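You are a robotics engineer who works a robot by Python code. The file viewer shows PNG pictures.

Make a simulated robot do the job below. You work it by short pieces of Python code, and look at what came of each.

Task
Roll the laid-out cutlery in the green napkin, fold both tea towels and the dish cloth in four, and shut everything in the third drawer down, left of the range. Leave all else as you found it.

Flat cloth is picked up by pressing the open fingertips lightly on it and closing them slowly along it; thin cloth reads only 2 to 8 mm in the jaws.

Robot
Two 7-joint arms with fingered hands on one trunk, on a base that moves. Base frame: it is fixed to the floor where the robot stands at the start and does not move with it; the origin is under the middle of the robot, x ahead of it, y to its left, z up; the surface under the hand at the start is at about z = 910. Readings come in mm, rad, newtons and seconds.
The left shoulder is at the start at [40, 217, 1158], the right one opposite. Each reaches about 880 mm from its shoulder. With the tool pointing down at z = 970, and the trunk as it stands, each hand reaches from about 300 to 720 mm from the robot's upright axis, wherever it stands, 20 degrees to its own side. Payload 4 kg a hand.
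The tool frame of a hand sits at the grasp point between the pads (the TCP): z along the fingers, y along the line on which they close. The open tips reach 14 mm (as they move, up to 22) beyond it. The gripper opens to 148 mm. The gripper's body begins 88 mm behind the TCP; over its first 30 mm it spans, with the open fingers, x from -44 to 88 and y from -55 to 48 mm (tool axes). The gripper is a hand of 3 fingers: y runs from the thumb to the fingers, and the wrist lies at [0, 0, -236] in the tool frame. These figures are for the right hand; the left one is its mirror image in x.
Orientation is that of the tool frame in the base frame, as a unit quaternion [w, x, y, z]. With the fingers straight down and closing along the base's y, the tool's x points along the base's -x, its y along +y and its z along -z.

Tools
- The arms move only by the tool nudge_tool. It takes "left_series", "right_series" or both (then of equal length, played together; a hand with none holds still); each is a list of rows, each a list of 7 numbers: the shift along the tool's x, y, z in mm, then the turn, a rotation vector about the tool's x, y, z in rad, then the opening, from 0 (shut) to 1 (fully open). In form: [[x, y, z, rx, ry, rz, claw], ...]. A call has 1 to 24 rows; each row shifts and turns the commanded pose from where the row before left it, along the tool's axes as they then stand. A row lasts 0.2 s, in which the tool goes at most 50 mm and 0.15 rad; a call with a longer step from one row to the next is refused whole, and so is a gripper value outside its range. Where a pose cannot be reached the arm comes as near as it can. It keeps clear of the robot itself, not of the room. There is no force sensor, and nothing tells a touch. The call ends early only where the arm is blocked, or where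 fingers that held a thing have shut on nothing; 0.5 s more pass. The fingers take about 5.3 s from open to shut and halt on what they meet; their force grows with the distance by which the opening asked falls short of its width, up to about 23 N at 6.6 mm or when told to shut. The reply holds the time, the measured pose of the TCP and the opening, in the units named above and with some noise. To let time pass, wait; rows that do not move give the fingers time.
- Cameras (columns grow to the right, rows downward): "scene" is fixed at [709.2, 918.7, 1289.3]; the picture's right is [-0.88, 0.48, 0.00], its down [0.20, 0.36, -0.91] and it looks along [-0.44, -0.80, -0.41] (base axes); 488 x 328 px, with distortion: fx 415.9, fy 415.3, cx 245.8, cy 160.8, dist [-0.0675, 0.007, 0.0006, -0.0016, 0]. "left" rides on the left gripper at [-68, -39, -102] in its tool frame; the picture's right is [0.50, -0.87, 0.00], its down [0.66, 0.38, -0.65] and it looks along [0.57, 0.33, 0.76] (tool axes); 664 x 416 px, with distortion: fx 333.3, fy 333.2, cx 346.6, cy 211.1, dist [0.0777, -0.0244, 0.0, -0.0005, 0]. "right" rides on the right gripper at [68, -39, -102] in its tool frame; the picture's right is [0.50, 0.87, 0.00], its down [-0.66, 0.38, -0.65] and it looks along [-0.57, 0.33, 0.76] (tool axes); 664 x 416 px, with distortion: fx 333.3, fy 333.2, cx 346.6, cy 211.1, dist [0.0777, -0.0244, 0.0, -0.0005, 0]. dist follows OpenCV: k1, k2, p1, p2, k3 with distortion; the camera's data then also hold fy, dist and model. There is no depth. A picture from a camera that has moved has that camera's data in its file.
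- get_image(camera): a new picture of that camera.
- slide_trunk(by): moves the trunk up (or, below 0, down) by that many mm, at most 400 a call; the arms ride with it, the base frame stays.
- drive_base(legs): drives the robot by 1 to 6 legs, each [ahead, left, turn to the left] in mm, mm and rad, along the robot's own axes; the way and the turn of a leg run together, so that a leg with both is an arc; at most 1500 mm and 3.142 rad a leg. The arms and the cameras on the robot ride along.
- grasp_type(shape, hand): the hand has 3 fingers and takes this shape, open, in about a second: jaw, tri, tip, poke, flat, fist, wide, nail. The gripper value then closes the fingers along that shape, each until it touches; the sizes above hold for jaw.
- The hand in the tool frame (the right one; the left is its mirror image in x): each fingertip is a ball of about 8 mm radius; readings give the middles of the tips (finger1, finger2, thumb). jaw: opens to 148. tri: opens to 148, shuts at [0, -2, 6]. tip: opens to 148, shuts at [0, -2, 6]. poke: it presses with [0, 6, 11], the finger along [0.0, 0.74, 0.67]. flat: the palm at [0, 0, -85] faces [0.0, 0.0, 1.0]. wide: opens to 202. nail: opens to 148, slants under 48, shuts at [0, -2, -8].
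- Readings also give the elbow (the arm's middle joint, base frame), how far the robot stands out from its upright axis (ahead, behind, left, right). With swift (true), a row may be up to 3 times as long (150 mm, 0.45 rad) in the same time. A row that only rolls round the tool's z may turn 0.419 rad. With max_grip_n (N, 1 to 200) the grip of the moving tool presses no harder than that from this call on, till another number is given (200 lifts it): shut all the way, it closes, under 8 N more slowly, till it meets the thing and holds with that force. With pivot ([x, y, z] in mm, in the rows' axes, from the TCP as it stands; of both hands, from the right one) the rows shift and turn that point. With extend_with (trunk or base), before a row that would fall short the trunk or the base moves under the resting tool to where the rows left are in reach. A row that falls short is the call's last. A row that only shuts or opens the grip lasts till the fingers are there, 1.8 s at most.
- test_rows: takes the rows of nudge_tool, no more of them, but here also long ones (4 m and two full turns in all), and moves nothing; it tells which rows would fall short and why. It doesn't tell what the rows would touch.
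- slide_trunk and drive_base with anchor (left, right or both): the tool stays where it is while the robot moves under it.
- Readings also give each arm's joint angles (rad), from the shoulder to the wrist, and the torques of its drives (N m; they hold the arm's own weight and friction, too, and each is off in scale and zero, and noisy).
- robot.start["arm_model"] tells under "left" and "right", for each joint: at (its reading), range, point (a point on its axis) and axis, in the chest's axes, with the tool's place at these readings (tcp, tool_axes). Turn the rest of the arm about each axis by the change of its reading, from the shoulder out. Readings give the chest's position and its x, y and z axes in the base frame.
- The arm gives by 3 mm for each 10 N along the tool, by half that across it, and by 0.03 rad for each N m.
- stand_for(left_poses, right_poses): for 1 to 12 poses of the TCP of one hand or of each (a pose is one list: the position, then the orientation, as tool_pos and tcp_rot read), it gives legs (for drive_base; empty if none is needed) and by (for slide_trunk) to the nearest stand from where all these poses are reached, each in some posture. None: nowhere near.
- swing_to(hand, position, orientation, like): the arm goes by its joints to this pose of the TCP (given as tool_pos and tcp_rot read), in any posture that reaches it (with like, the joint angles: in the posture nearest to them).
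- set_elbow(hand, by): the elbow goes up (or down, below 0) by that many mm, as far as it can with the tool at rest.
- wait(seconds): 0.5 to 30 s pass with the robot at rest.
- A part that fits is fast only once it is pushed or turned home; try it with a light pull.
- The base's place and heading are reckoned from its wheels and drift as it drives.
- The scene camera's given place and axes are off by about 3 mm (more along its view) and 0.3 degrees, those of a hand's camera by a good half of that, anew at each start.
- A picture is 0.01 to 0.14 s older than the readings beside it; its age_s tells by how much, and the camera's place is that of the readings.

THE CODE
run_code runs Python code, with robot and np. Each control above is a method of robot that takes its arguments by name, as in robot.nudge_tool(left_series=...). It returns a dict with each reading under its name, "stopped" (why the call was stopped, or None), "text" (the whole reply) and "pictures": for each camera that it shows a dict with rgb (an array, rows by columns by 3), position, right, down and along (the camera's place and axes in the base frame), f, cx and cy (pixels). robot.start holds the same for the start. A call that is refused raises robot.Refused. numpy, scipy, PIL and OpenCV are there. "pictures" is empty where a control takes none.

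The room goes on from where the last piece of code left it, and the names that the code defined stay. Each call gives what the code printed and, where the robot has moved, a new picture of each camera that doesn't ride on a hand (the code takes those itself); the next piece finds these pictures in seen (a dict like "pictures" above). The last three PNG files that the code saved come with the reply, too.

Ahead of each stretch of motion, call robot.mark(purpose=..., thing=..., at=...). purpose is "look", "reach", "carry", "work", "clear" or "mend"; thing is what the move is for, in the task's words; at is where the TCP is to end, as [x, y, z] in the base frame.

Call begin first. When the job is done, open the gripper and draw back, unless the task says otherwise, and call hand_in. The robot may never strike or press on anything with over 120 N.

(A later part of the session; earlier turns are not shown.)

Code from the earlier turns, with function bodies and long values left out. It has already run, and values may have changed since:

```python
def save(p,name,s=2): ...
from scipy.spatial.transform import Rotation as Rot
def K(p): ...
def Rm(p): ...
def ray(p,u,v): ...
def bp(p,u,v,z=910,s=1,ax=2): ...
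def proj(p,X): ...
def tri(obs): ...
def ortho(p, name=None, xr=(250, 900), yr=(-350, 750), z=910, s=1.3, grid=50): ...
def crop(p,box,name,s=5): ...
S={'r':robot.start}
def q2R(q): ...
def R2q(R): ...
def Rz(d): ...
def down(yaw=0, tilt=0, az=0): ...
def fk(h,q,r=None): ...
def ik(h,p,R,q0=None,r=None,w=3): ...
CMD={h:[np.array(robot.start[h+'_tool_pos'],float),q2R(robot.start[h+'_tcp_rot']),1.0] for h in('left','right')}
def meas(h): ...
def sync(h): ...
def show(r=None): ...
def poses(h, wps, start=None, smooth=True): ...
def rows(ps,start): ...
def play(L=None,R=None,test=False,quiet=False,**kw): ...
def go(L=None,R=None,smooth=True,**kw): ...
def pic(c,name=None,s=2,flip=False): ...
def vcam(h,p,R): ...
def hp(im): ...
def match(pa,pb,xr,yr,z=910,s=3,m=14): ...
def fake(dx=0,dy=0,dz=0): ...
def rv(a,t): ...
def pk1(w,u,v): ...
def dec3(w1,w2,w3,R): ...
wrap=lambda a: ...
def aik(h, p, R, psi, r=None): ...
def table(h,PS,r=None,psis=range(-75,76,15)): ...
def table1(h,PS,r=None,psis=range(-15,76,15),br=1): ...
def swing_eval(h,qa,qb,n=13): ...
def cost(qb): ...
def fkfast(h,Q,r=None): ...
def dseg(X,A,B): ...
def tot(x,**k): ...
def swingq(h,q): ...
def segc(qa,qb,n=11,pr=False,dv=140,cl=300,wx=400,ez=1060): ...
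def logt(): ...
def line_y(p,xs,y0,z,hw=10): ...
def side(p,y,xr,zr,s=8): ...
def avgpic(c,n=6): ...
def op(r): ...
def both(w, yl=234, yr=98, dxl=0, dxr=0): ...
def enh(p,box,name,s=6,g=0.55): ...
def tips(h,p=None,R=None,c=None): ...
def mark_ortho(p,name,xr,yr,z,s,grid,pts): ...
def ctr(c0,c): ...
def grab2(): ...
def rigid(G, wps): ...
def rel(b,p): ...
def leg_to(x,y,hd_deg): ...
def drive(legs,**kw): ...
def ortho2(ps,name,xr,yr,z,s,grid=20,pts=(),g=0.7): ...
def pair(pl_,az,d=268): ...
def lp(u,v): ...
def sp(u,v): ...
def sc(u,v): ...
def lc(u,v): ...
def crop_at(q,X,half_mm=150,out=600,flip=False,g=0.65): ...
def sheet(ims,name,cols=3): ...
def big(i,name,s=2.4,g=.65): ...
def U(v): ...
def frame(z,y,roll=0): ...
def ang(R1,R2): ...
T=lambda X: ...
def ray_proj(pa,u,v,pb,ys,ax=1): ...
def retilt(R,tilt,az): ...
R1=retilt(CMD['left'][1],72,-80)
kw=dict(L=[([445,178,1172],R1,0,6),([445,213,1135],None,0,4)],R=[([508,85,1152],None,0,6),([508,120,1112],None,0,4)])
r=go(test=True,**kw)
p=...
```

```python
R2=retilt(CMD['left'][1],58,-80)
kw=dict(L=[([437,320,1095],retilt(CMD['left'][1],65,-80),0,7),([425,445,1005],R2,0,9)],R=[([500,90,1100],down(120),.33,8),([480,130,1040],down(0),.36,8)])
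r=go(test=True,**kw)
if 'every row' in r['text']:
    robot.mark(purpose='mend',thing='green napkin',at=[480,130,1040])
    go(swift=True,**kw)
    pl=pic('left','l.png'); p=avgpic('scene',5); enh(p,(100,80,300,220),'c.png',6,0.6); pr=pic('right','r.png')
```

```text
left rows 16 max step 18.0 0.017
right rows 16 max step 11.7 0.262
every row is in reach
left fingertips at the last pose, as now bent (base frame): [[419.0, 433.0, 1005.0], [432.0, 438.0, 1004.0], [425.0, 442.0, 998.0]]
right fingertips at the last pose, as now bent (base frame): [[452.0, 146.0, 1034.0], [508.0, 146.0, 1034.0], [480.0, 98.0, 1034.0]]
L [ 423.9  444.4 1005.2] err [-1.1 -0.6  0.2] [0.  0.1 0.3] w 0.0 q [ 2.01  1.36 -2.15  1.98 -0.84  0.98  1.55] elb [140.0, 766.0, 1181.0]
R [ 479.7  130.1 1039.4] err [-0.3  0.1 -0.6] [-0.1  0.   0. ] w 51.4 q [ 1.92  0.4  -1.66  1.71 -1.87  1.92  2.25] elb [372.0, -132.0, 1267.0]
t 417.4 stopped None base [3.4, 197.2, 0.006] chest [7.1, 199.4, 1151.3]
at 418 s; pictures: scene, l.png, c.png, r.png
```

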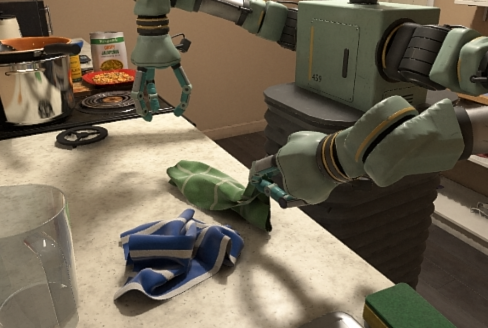

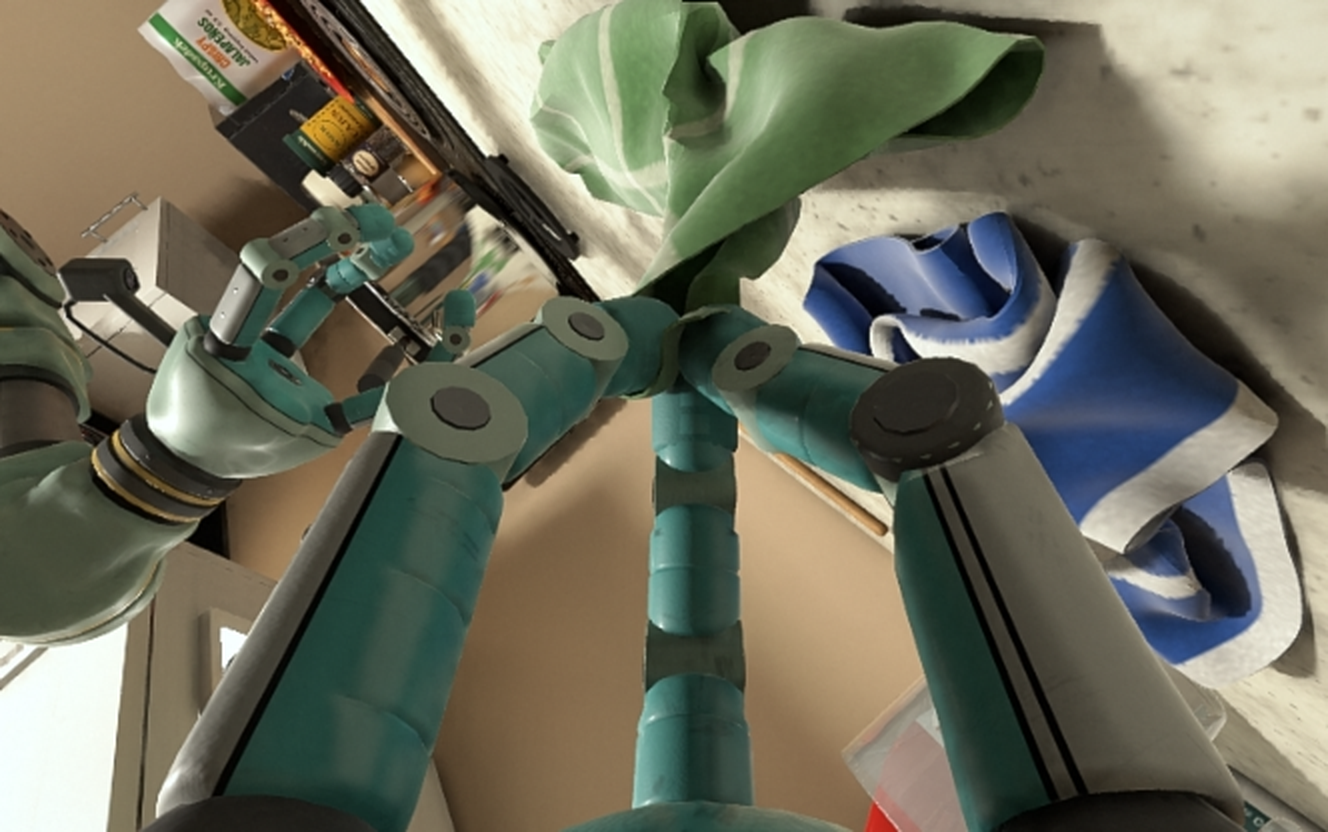

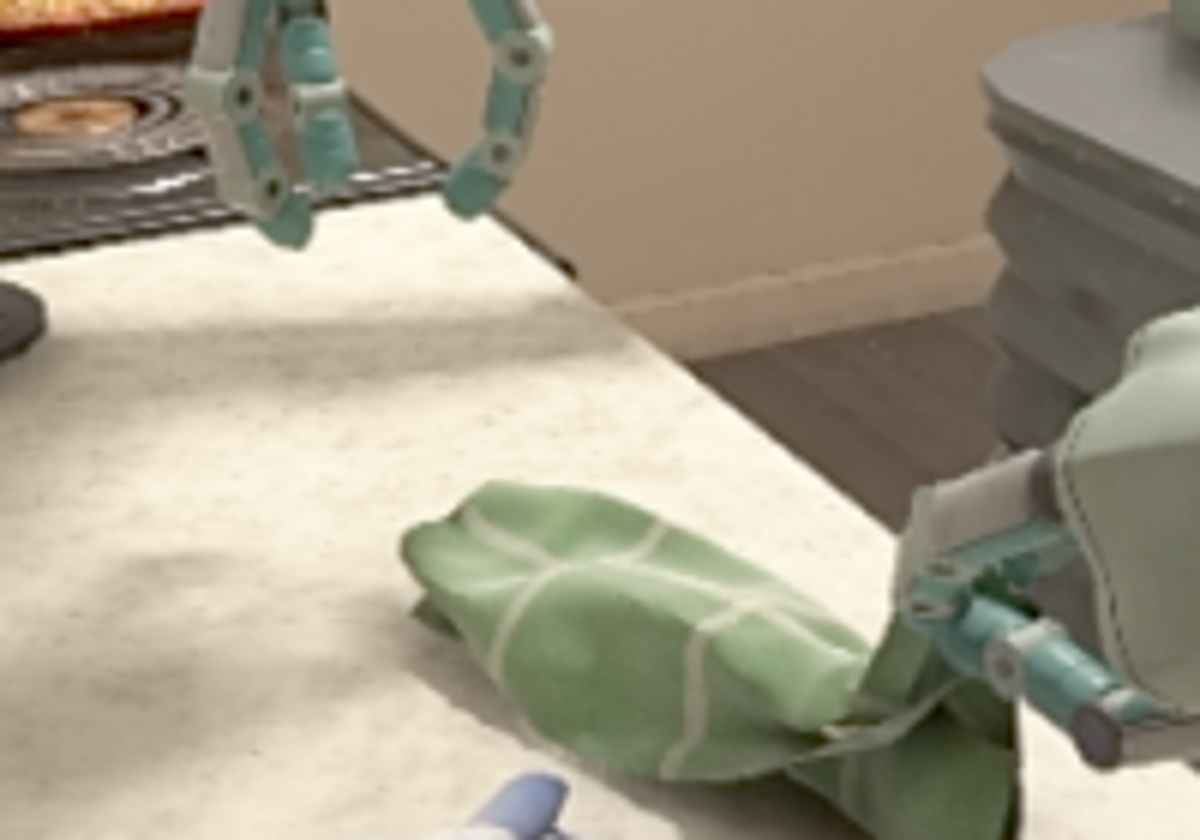

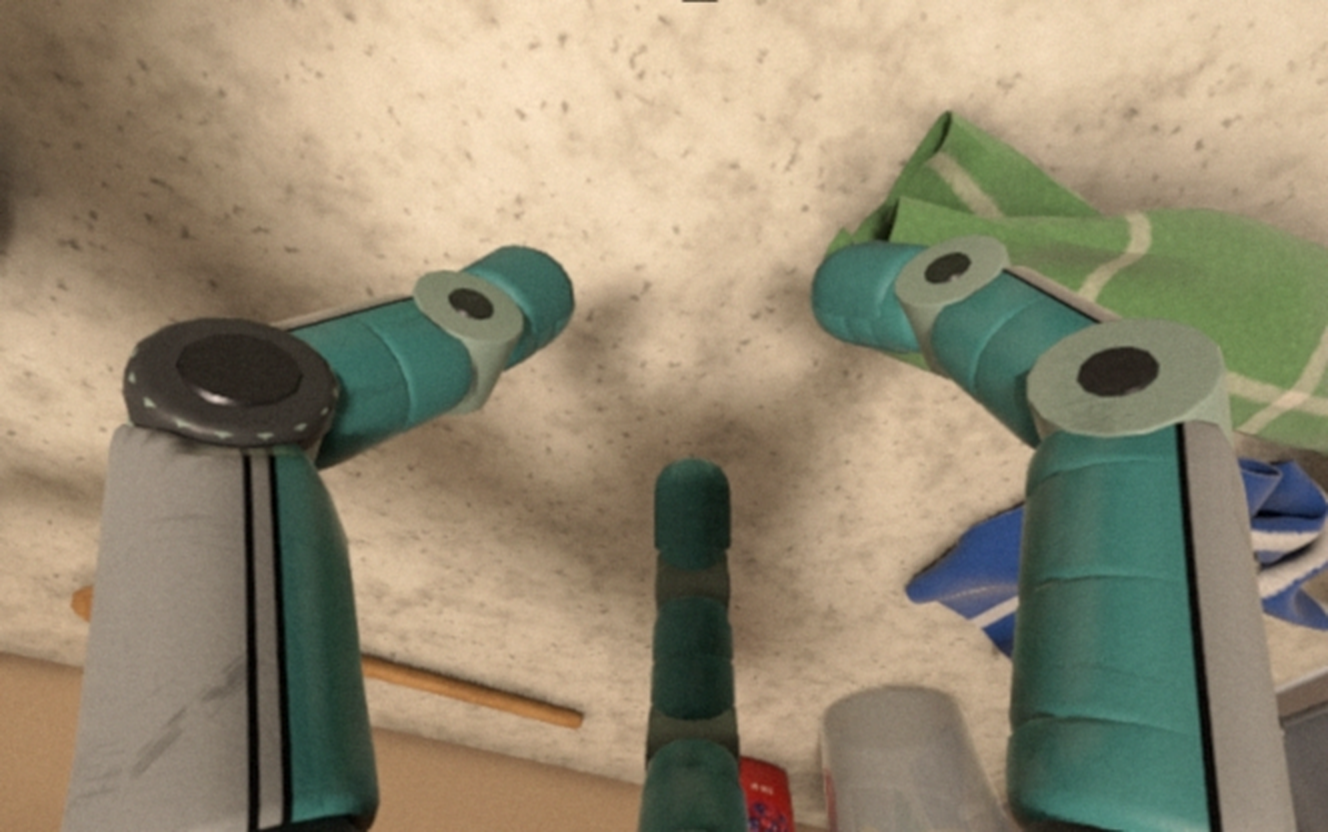

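```python
p=avgpic('scene',10); pr=avgpic('right',4); pl=avgpic('left',3)
ortho2([p,pr,pl],'o.png',(340,580),(130,500),925,2.4)
enh(p,(150,140,300,250),'c.png',9,0.6); enh(pr,(380,30,664,250),'r.png',4,0.6)
```

```text
at 418 s; pictures: o.png, c.png, r.png
```

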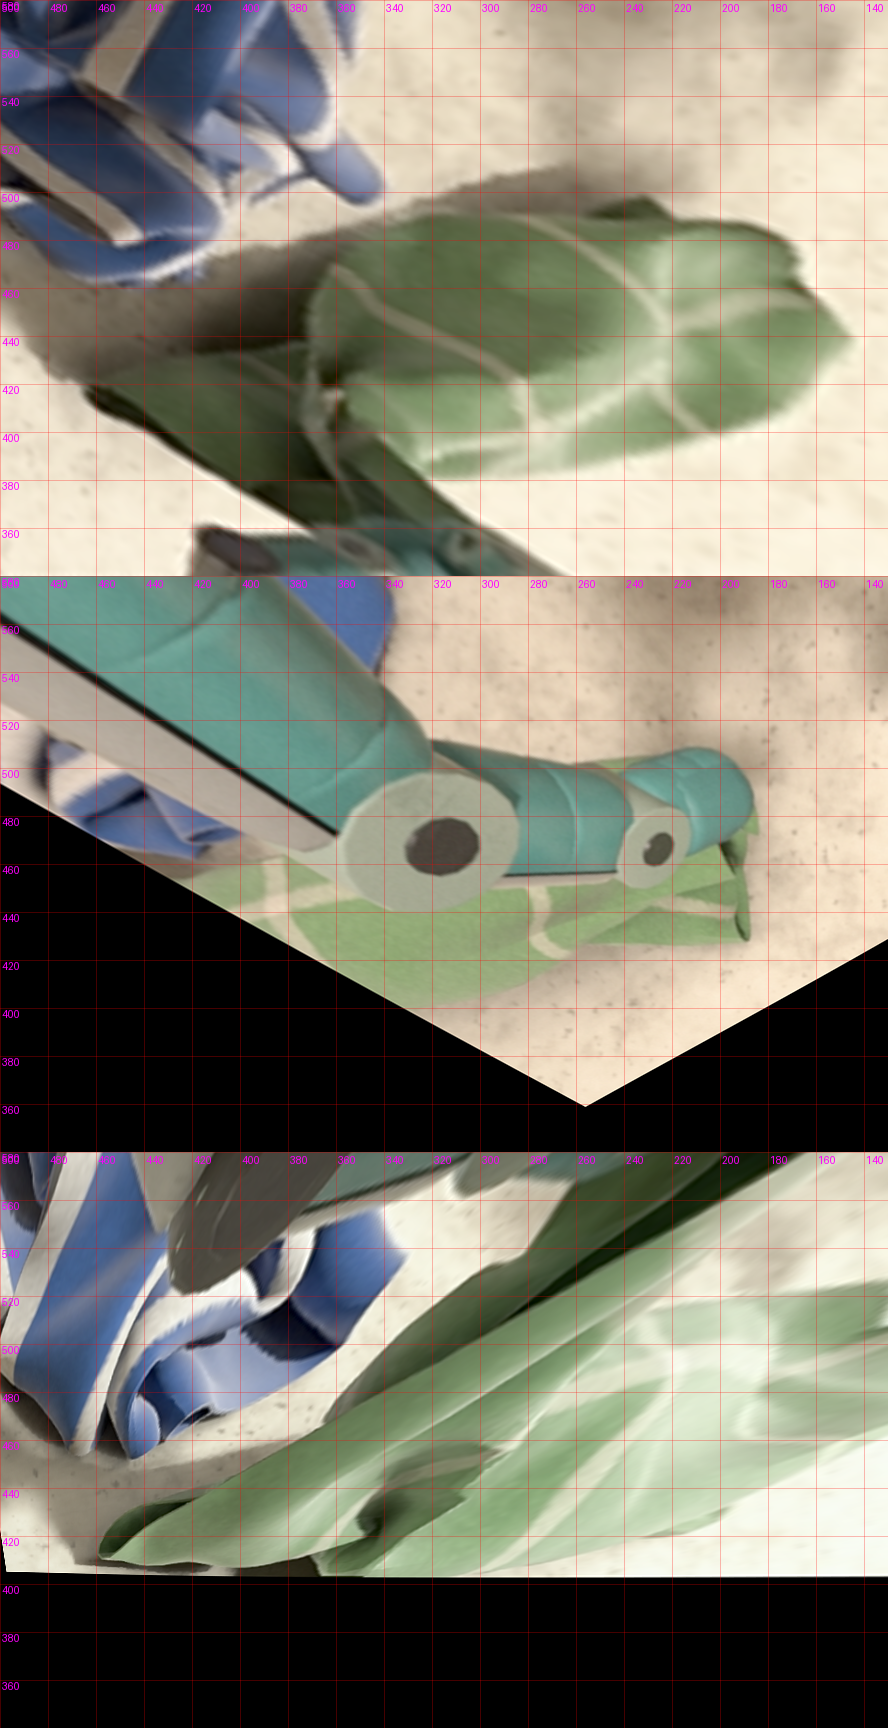

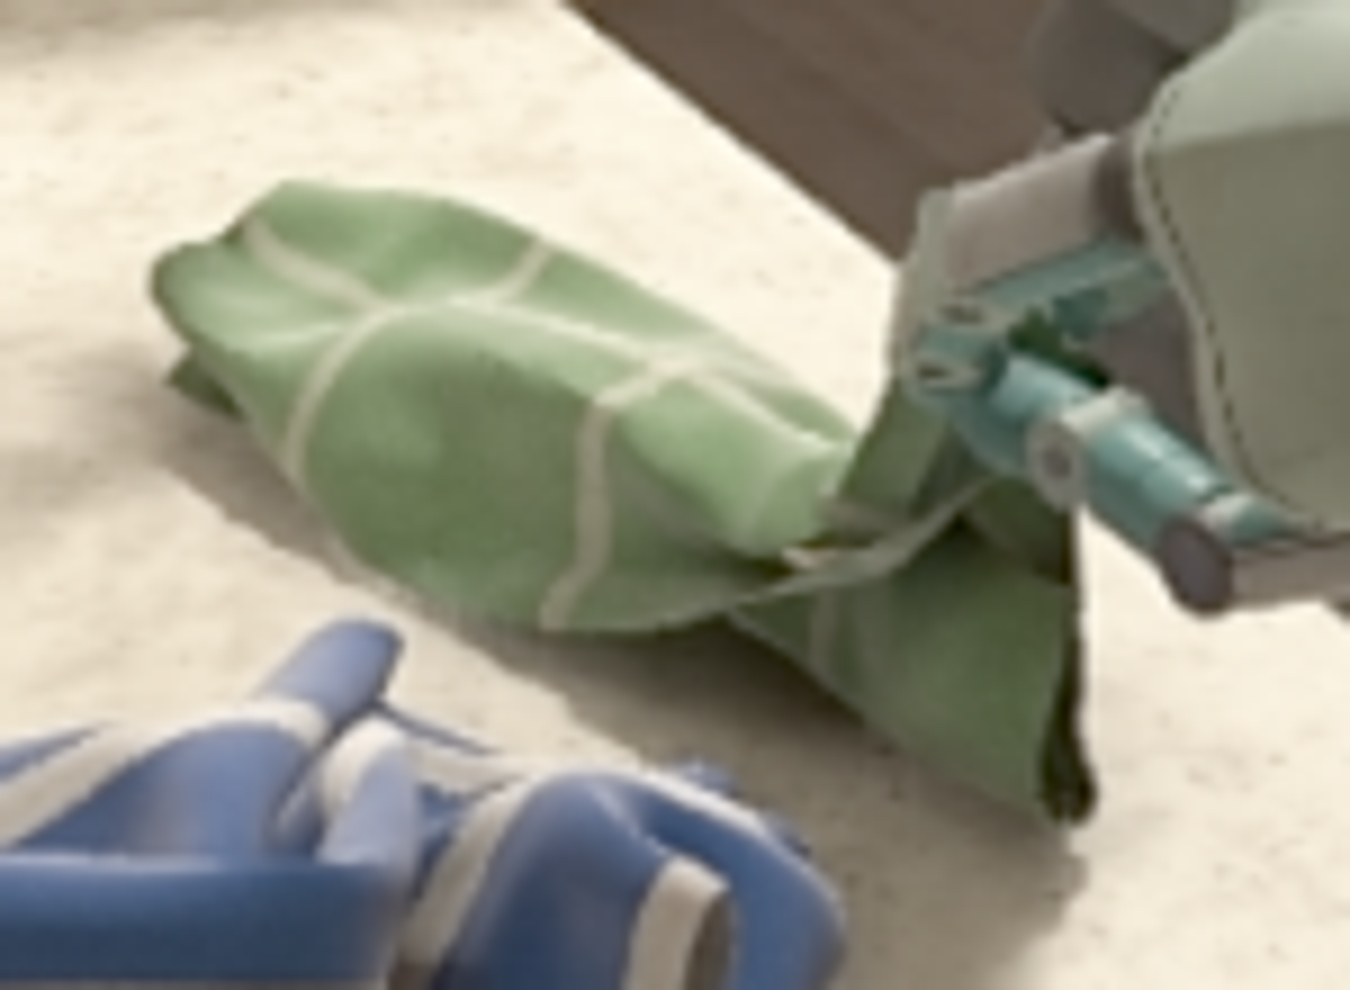

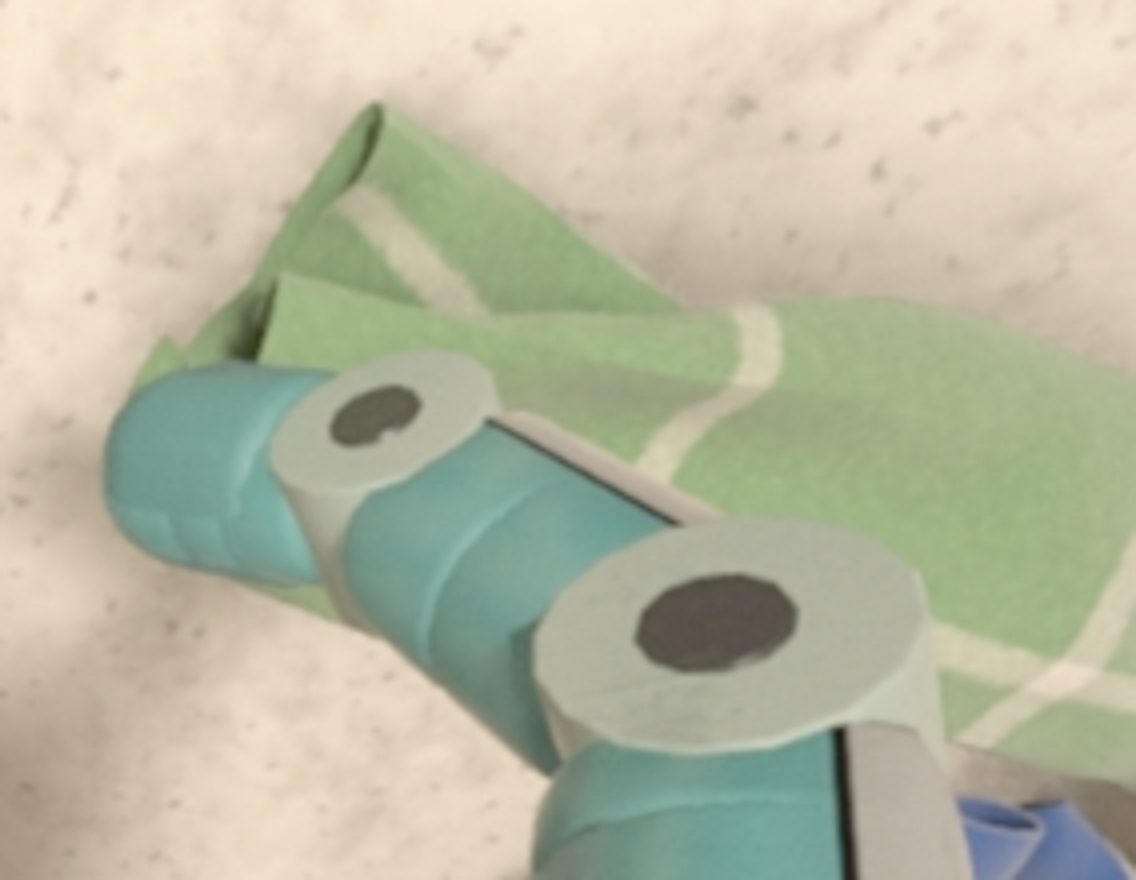

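```python
robot.mark(purpose='mend',thing='green napkin',at=[478,150,965])
go(R=[([478,148,968],None,.12,7)],max_grip_n=20)
pr=avgpic('right',5); enh(pr,(300,20,664,300),'r.png',4,0.6)
ortho2([pr],'o.png',(400,540),(150,300),915,6,grid=10)
```

```text
L [ 423.8  444.  1005.5] err [-1.2 -1.   0.5] [0.  0.2 0.1] w 0.0 q [ 2.    1.35 -2.15  1.98 -0.83  0.96  1.54] elb [141.0, 766.0, 1185.0]
R [477.4 147.9 967. ] err [-0.6 -0.1 -1. ] [-0.1  0.   0.2] w 20.6 q [ 1.76  0.36 -1.69  1.75 -1.97  1.8   2.38] elb [389.0, -120.0, 1222.0]
t 419.5 stopped None base [3.4, 197.2, 0.006] chest [7.1, 199.2, 1157.3]
at 419 s; pictures: scene, r.png, o.png
```

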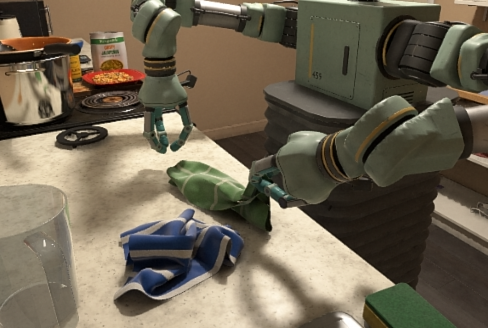

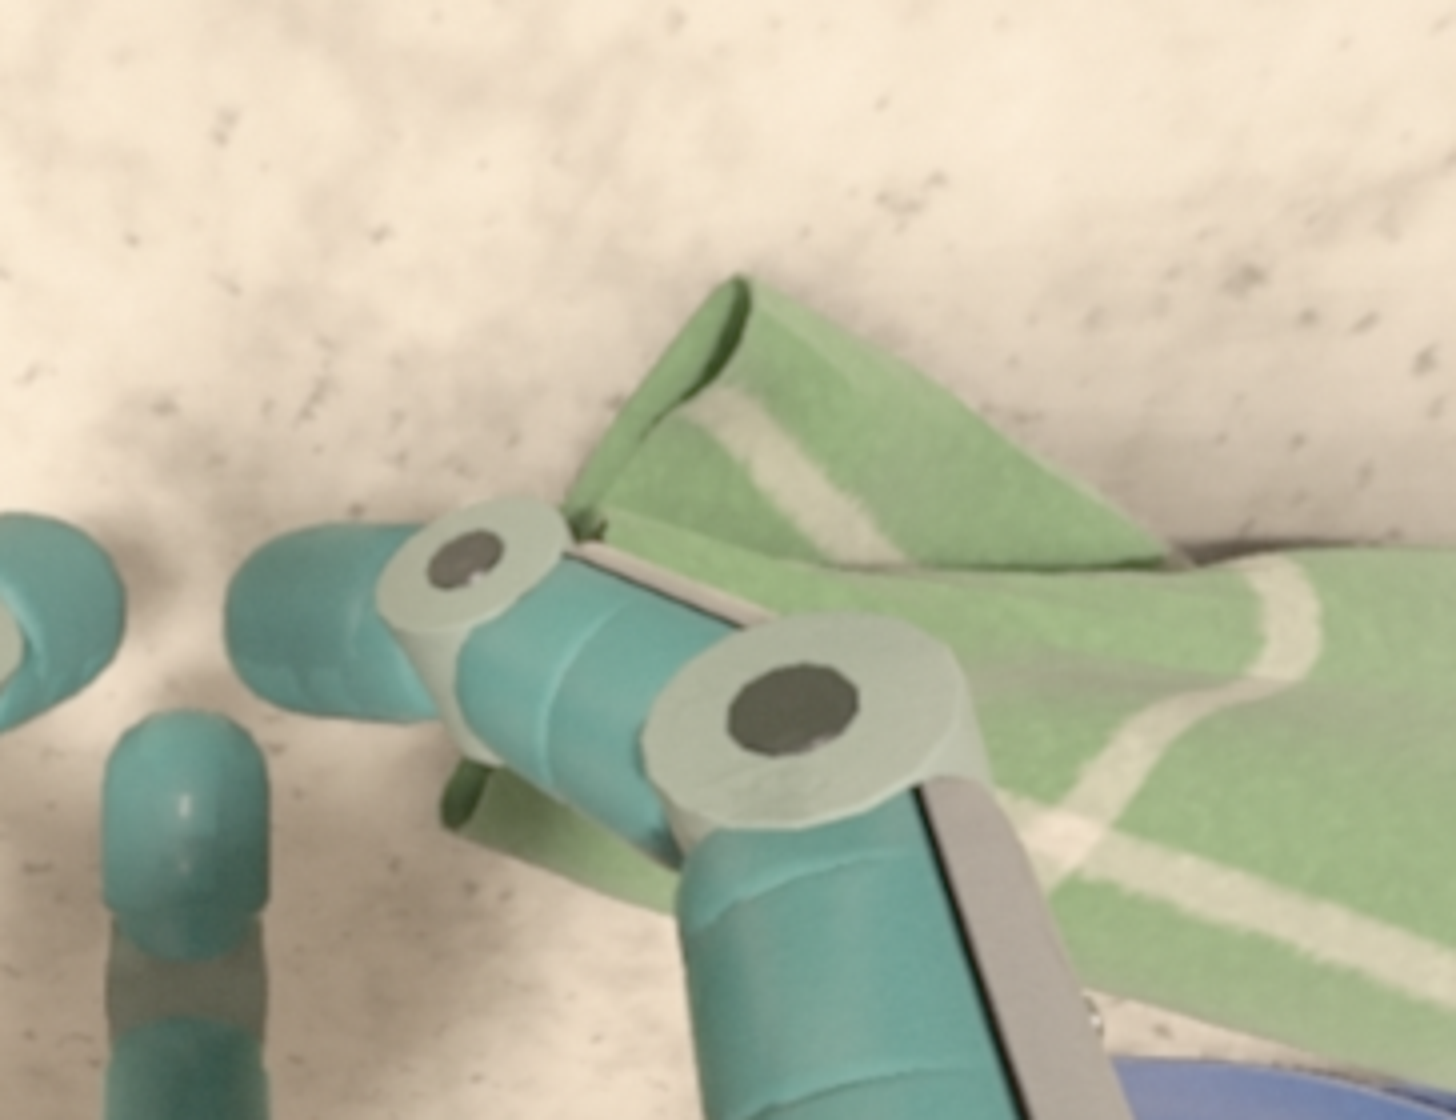

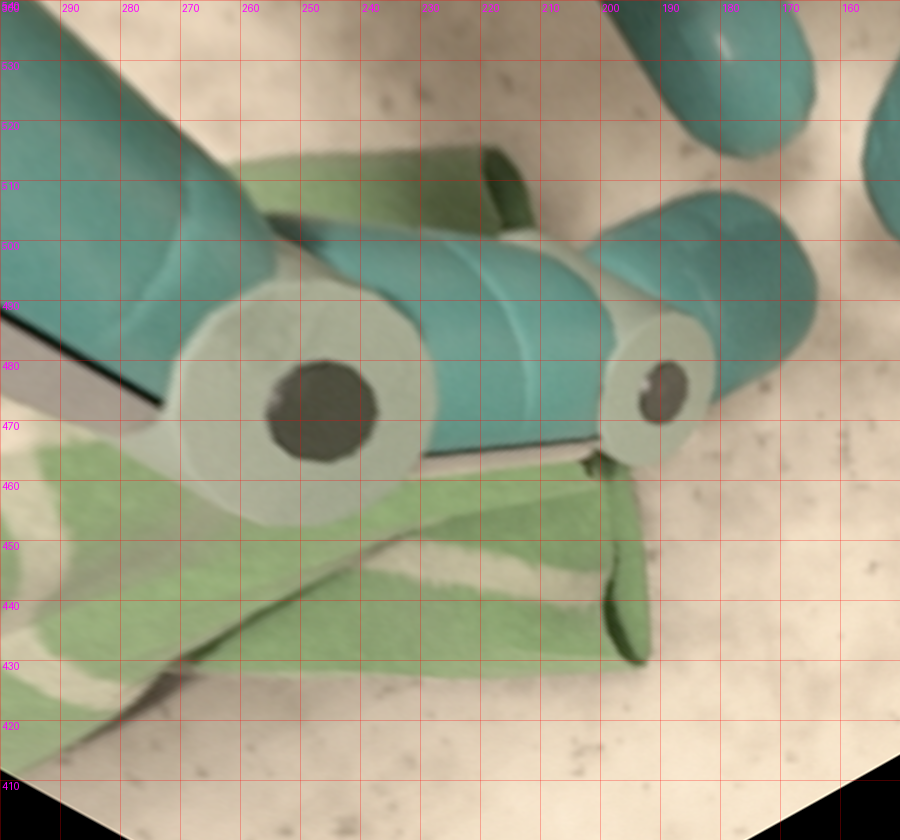

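```python
p=avgpic('scene',12)
def cp(q,box,s): return lambda u,v:(q,box[0]+(u+.5)/s-.5,box[1]+(v+.5)/s-.5,1)
R_=cp(pr,(300,20),4); S_=cp(p,(150,140),9)
print('fold tip',tri([R_(447,820),S_(168,378)]))
print('fold tip as upper',tri([R_(447,820),S_(152,275)]))
for z in (913,920,930,940,950,960):
    X=bp(pr,*R_(447,820)[1:3],z); Y=bp(pr,*R_(680,915)[1:3],z); W=bp(pr,*R_(605,508)[1:3],z)
    print(z,X.round(),((proj(p,[X])[0]+.5-[150,140])*9).round(),Y.round(),((proj(p,[Y])[0]+.5-[150,140])*9).round(),W.round(),((proj(p,[W])[0]+.5-[150,140])*9).round())
enh(p,(160,150,215,210),'c.png',18,0.5)
pl=avgpic('left',5); enh(pl,(250,0,420,170),'l.png',6,0.7)
```

```text
fold tip (array([500.95, 214.34, 921.19]), [8.4, 8.4])
fold tip as upper (array([494.28, 201.68, 937.86]), [4.0, 4.0])
913 [515. 218. 913.] [ 75. 426.] [513. 266. 913.] [158. 518.] [460. 202. 913.] [291. 339.]
920 [511. 213. 920.] [ 86. 382.] [508. 258. 920.] [166. 469.] [458. 197. 920.] [291. 301.]
930 [504. 206. 930.] [102. 321.] [502. 248. 930.] [176. 399.] [454. 191. 930.] [292. 248.]
940 [497. 199. 940.] [118. 261.] [495. 238. 940.] [187. 330.] [451. 186. 940.] [294. 195.]
950 [490. 192. 950.] [134. 201.] [489. 228. 950.] [197. 262.] [448. 180. 950.] [295. 143.]
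960 [484. 185. 960.] [149. 142.] [482. 218. 960.] [207. 195.] [445. 174. 960.] [296.  91.]
at 419 s; pictures: c.png, l.png
```

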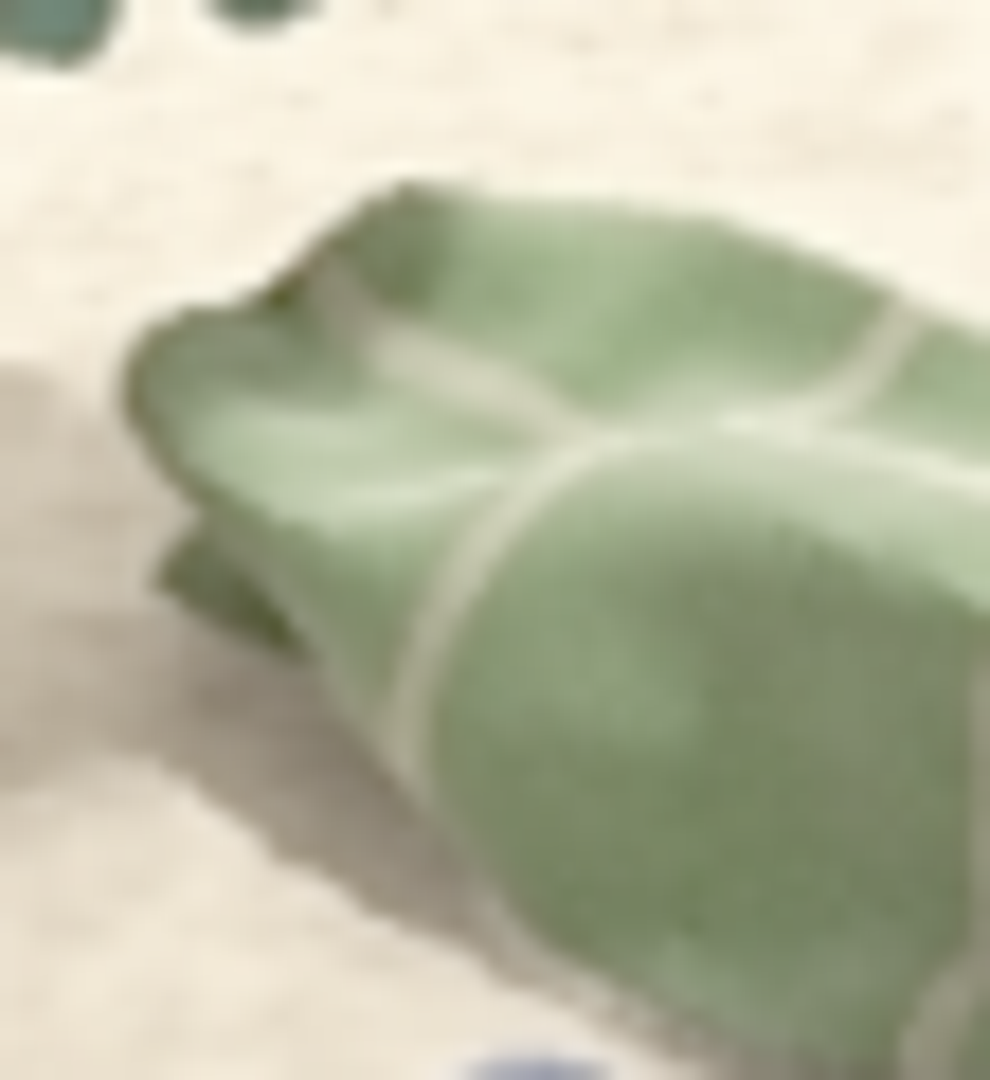

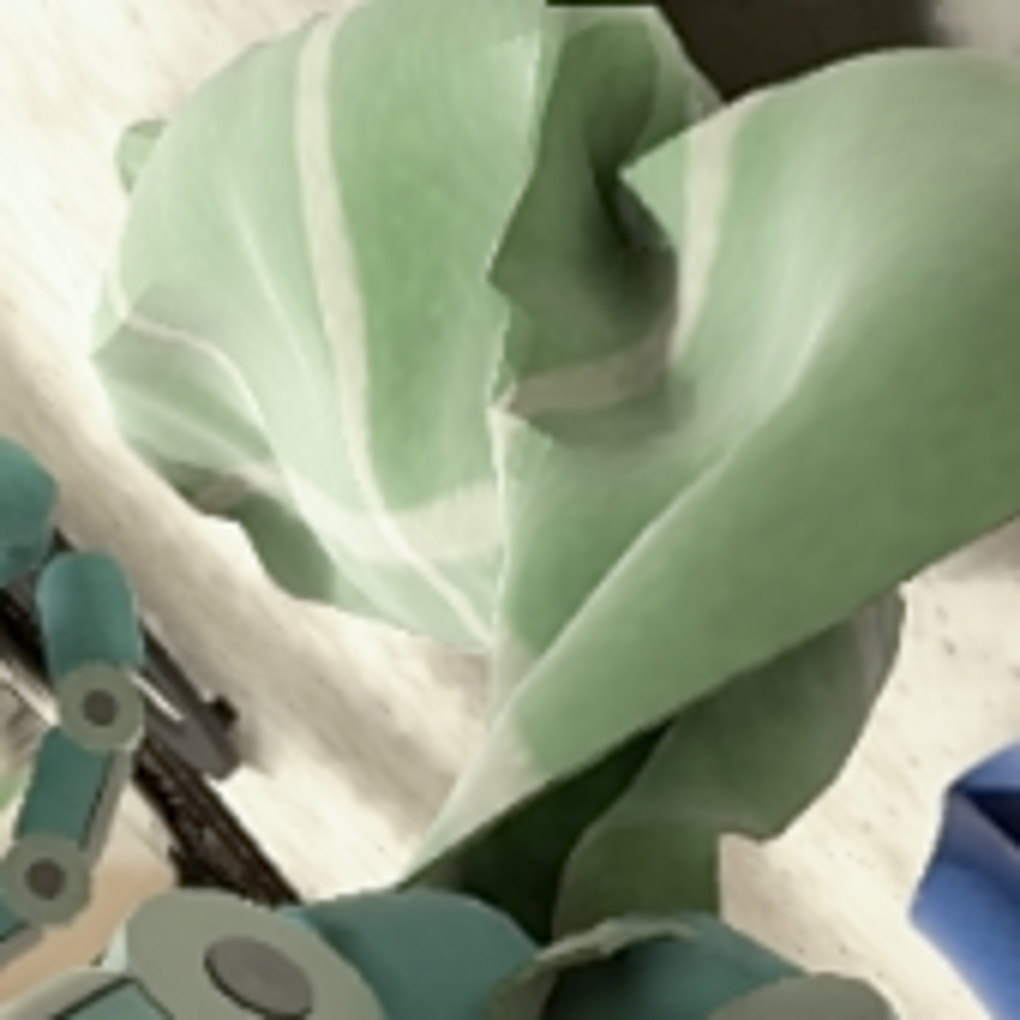

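```python
r=robot.grasp_type(shape='poke',hand='right'); S['r']=r; print(r['text'])
pr=avgpic('right',5); save(pr,'r.png',2)
ortho2([pr],'o.png',(410,540),(160,290),915,7,grid=10)
```

```text
time: 421.1
left_tool_pos: [423.8, 444.1, 1005.5]
left_tcp_rot: [0.481, 0.873, 0.053, 0.055]
left_grip_width: 0.0
left_shape: jaw
left_fingertips: [[-7.3, 5.7, 9.3], [6.1, 2.6, 8.3], [-0.2, -5.0, 7.6]]
left_joint angles: [1.997, 1.354, -2.155, 1.976, -0.834, 0.963, 1.538]
left_joint torques: [10.88, -3.56, 9.16, 0.12, 0.69, 0.08, 0.18]
left_elbow: [141.0, 766.0, 1185.0]
right_tool_pos: [477.4, 147.8, 967.1]
right_tcp_rot: [0.0, -0.001, 1.0, -0.001]
right_grip_width: 0.0
right_shape: poke
right_fingertips: [[15.9, 8.8, -31.1], [-15.9, 9.6, -31.6], [0.0, 5.2, 5.2]]
right_joint angles: [1.765, 0.365, -1.688, 1.752, -1.967, 1.799, 2.381]
right_joint torques: [17.35, 1.09, 6.71, -0.84, -0.16, 0.01, 0.01]
right_elbow: [389.0, -120.0, 1222.0]
trunk travel left (down, up): [-329.0, 177.0]
robot x, y, heading: [3.4, 197.2, 0.006]
stands out: [550.0, 280.0, 640.0, 380.0]
chest position: [7.0, 199.2, 1157.3]
chest axes: [[1.0, 0.0036, -0.0041], [-0.0036, 1.0, -0.0016], [0.0041, 0.0016, 1.0]]
at 421 s; pictures: scene, r.png, o.png
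```

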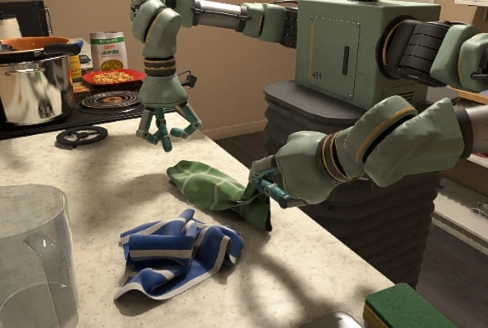

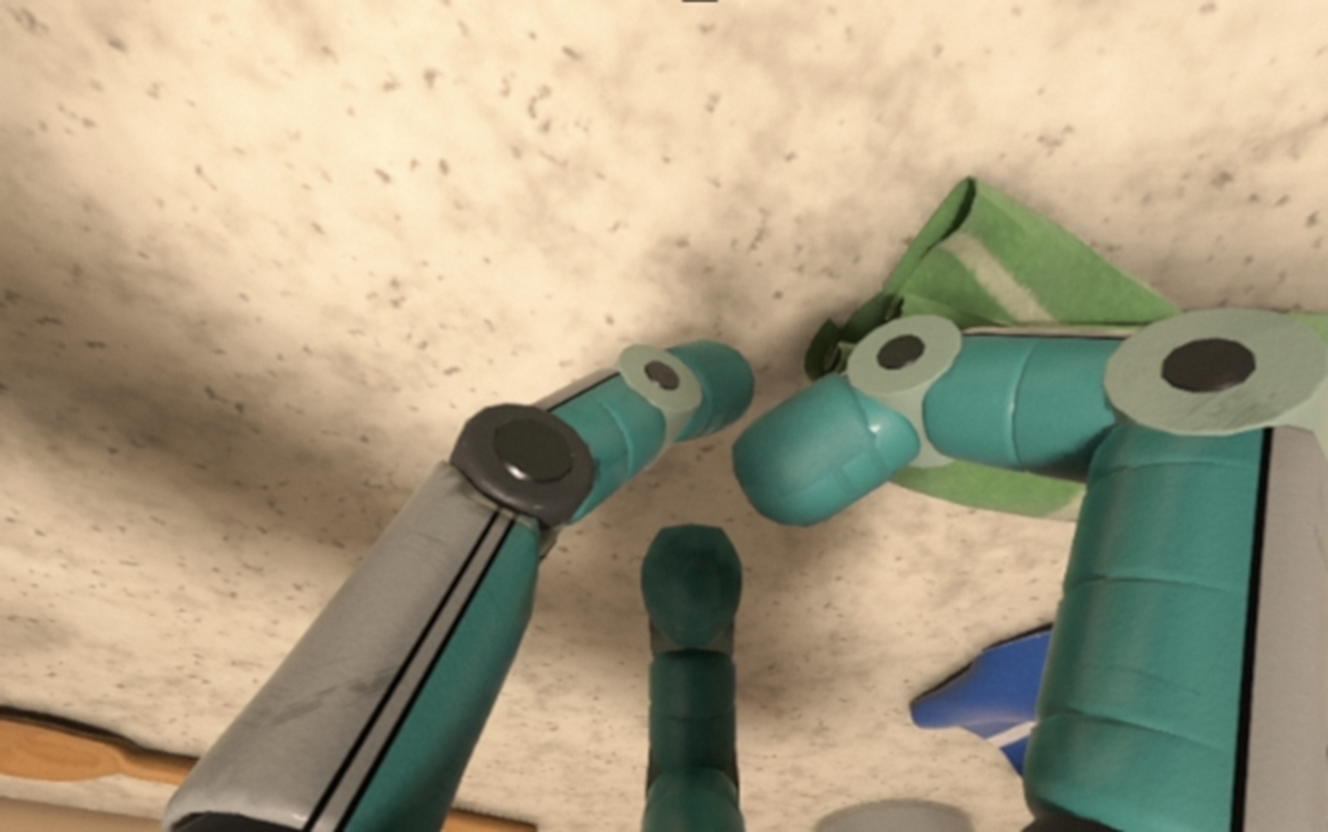

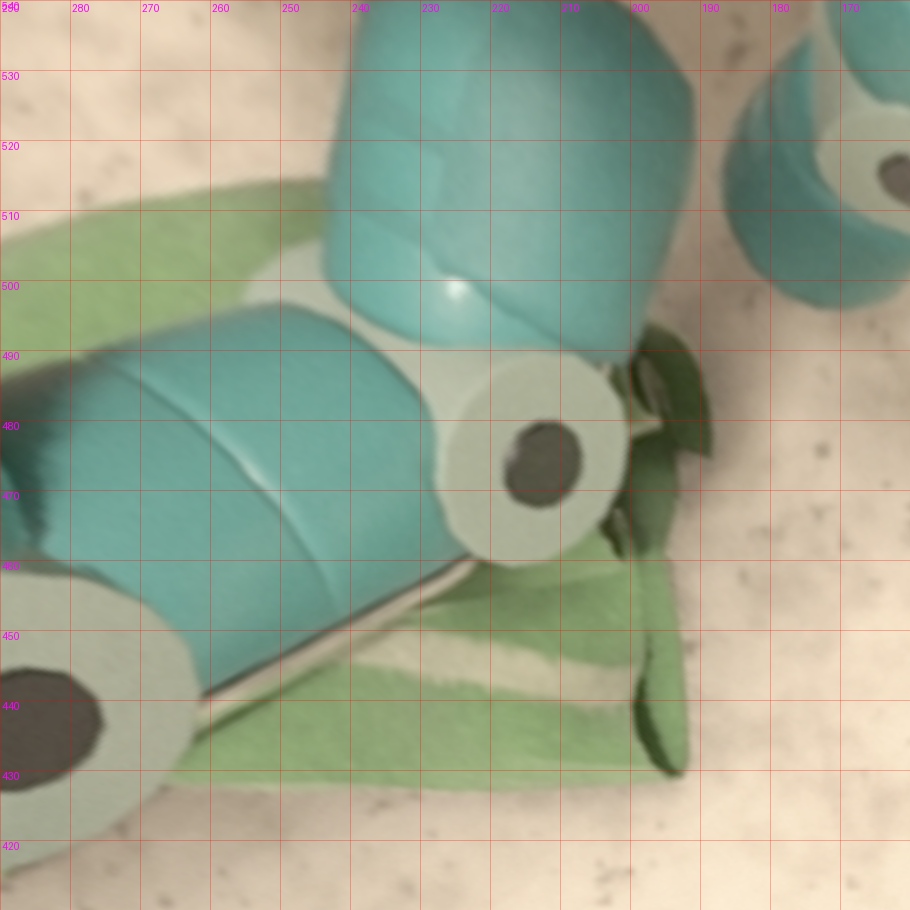

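```python
show()
pr=avgpic('right',10); enh(pr,(370,120,490,240),'r.png',9,0.4); print(CMD['right'][2])
```

```text
L [ 423.8  444.1 1005.5] err [-1.2 -0.9  0.5] [0.  0.2 0.1] w 0.0 q [ 2.    1.35 -2.15  1.98 -0.83  0.96  1.54] elb [141.0, 766.0, 1185.0]
R [477.4 147.8 967.1] err [-0.6 -0.2 -0.9] [-0.1  0.   0.1] w 0.0 q [ 1.76  0.36 -1.69  1.75 -1.97  1.8   2.38] elb [389.0, -120.0, 1222.0]
t 421.1 stopped None base [3.4, 197.2, 0.006] chest [7.0, 199.2, 1157.3]
0.12
at 421 s; pictures: r.png
```

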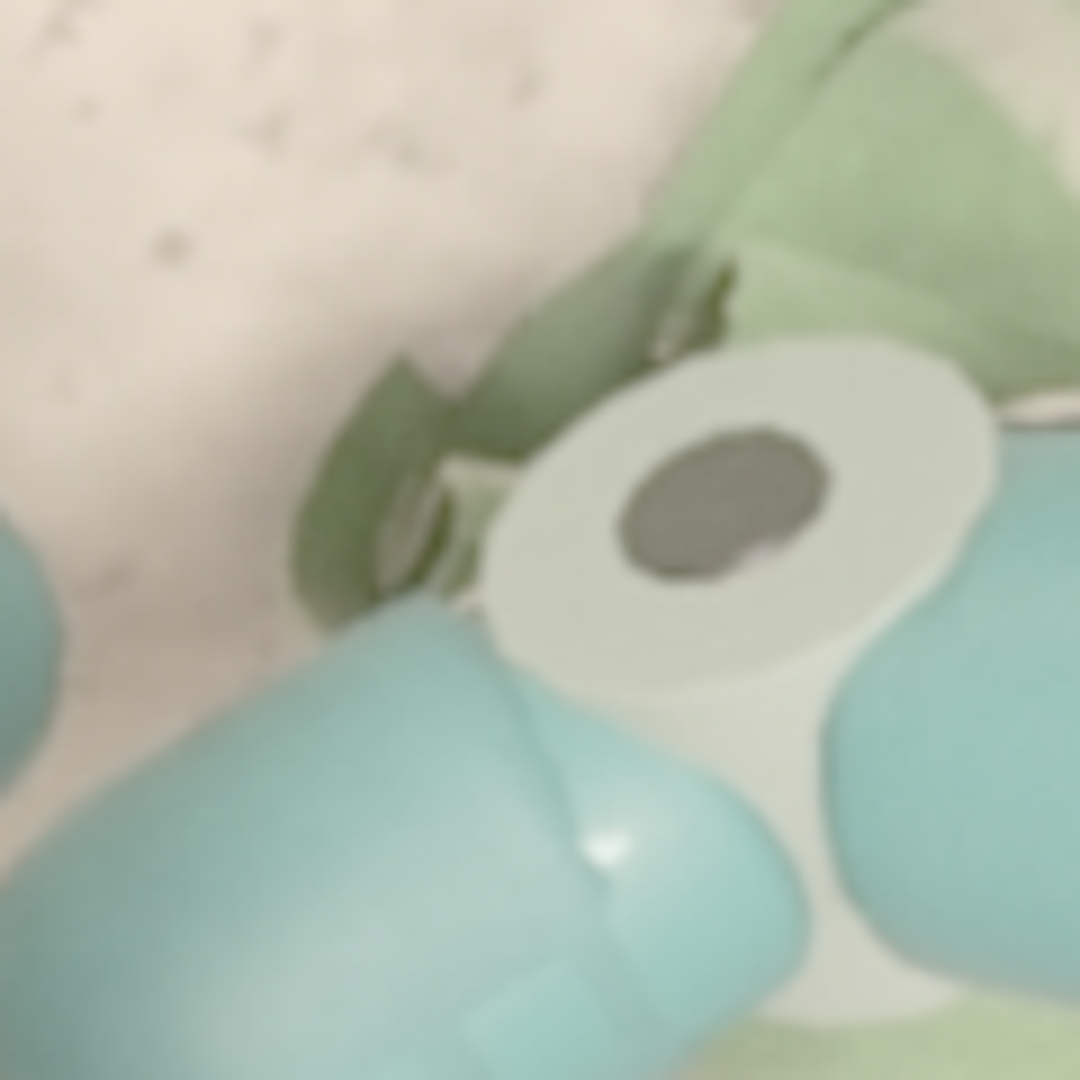

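```python
CMD['right'][2]=1.0
robot.mark(purpose='mend',thing='green napkin',at=[484,202,921])
go(R=[([484,166,936],None,1,4),([484,190,932],None,1,3),([484,202,927],None,1,2),([484,203,921],None,1,2)],max_grip_n=200)
print(S['r']['right_fingertips'])
pr=avgpic('right',3); save(pr,'r.png',2); p=avgpic('scene',6); enh(p,(140,120,300,250),'c.png',7,0.6)
```

```text
L [ 423.4  443.7 1005.7] err [-1.6 -1.3  0.7] [0.  0.2 0.1] w 0.0 q [ 2.    1.35 -2.15  1.97 -0.83  0.96  1.54] elb [141.0, 766.0, 1186.0]
R [483.6 201.8 924.8] err [-0.4 -1.2  3.8] [ 0.  -0.1  0. ] w 0.0 q [ 1.68  0.22 -1.7   1.63 -2.02  1.75  2.44] elb [405.0, -67.0, 1192.0]
t 423.9 stopped None base [3.4, 197.2, 0.006] chest [6.1, 198.8, 1157.3]
[[15.8, 9.2, -32.1], [-16.6, 8.8, -32.3], [0.3, 1.4, 5.0]]
at 424 s; pictures: scene, r.png, c.png
```

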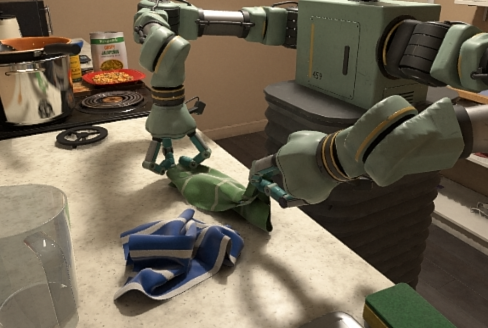

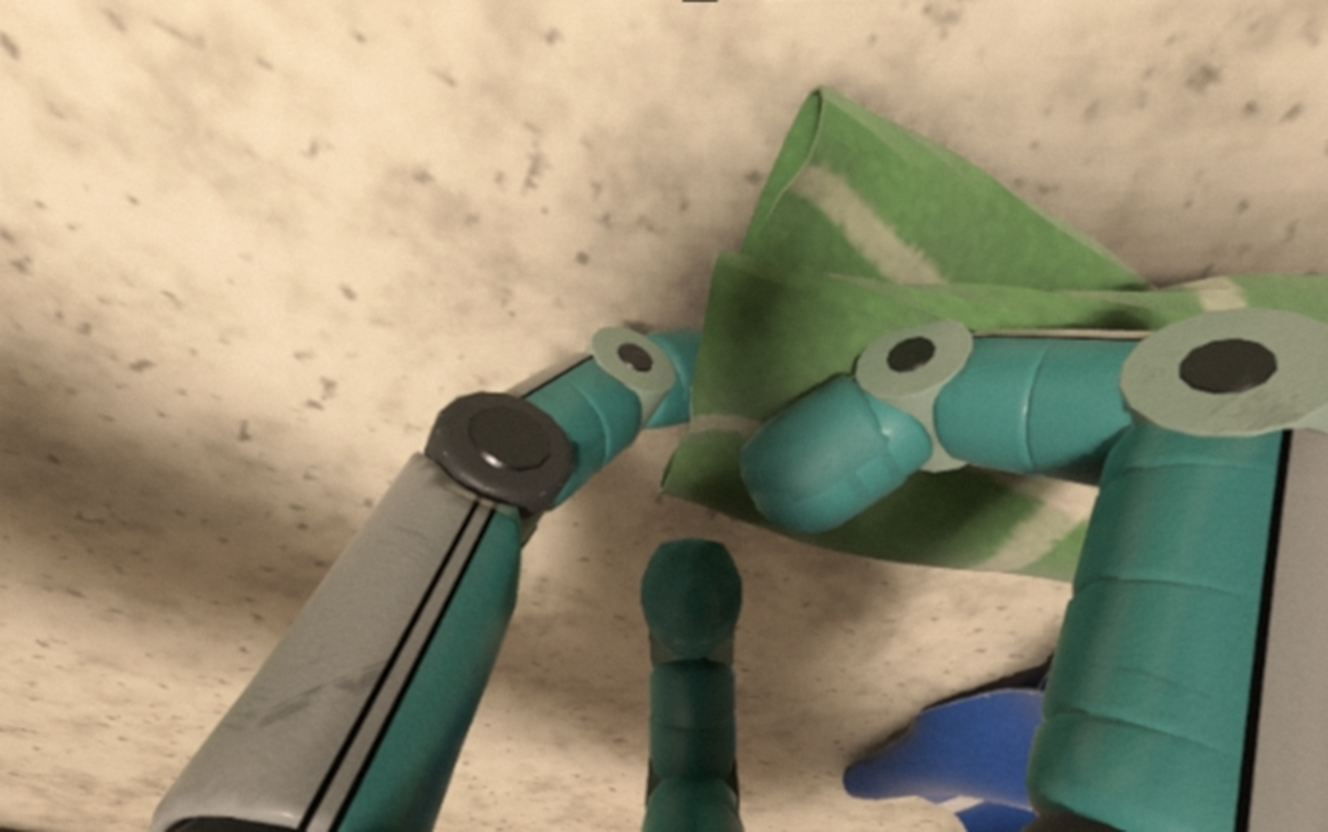

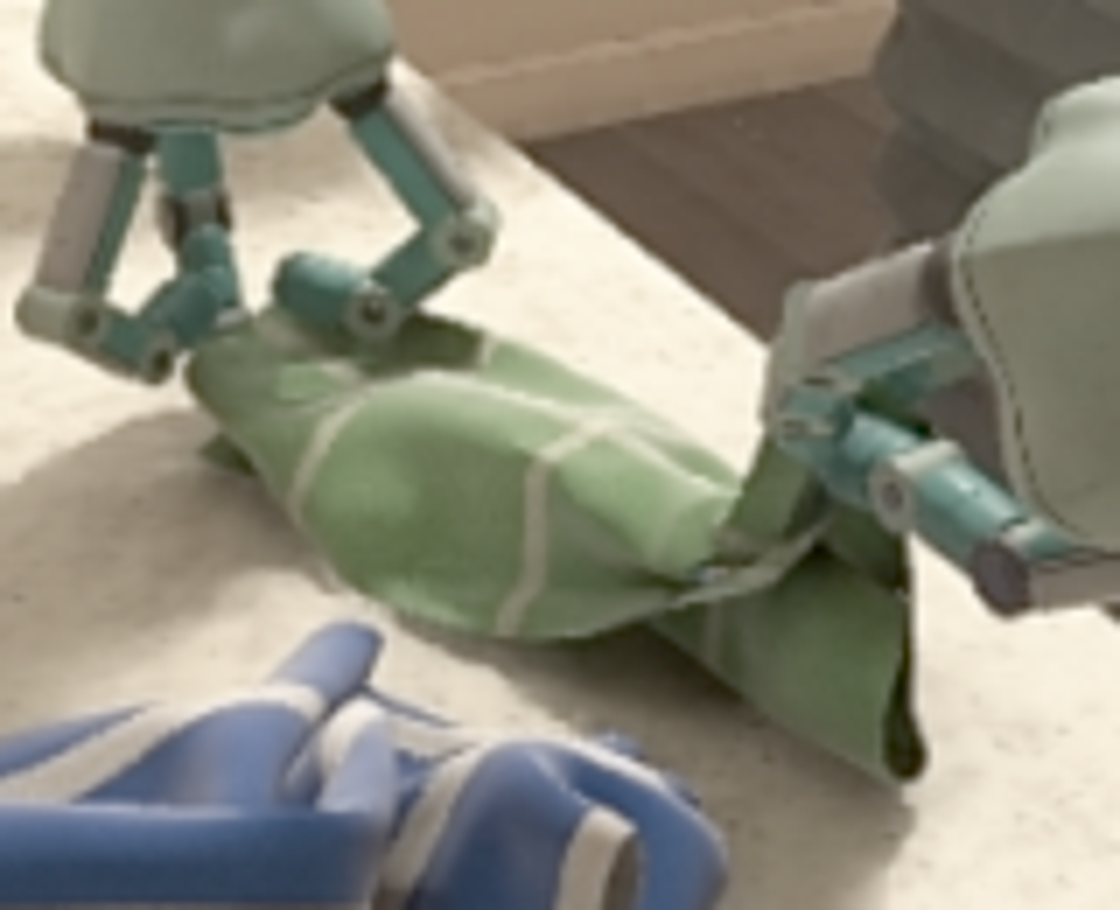

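```python
robot.mark(purpose='mend',thing='green napkin',at=[414,515,982])
go(L=[([419,475,988],None,0,3),([414,512,982],None,0,5)])
print(S['r']['left_joint torques'],S['r']['right_fingertips'])
pl=pic('left','l.png'); p=avgpic('scene',6); enh(p,(140,120,330,260),'c.png',7,0.6)
```

```text
L [412.3 511.4 982.2] err [-1.7 -0.6  0.2] [0.  0.2 0.1] w 0.0 q [ 1.94  1.45 -2.15  1.83 -0.87  1.18  1.3 ] elb [109.1, 774.0, 1168.0]
R [483.6 202.6 925.2] err [-0.4 -0.4  4.2] [ 0.  -0.1  0.1] w 0.0 q [ 1.68  0.22 -1.7   1.63 -2.02  1.75  2.44] elb [405.0, -67.0, 1192.0]
t 426.5 stopped None base [3.4, 197.2, 0.006] chest [5.8, 199.4, 1157.3]
[10.01, -3.61, 9.48, -0.35, 0.8, 0.36, 0.19] [[15.8, 9.2, -32.1], [-16.6, 8.8, -32.3], [0.9, 0.7, 5.9]]
at 427 s; pictures: scene, l.png, c.png
```

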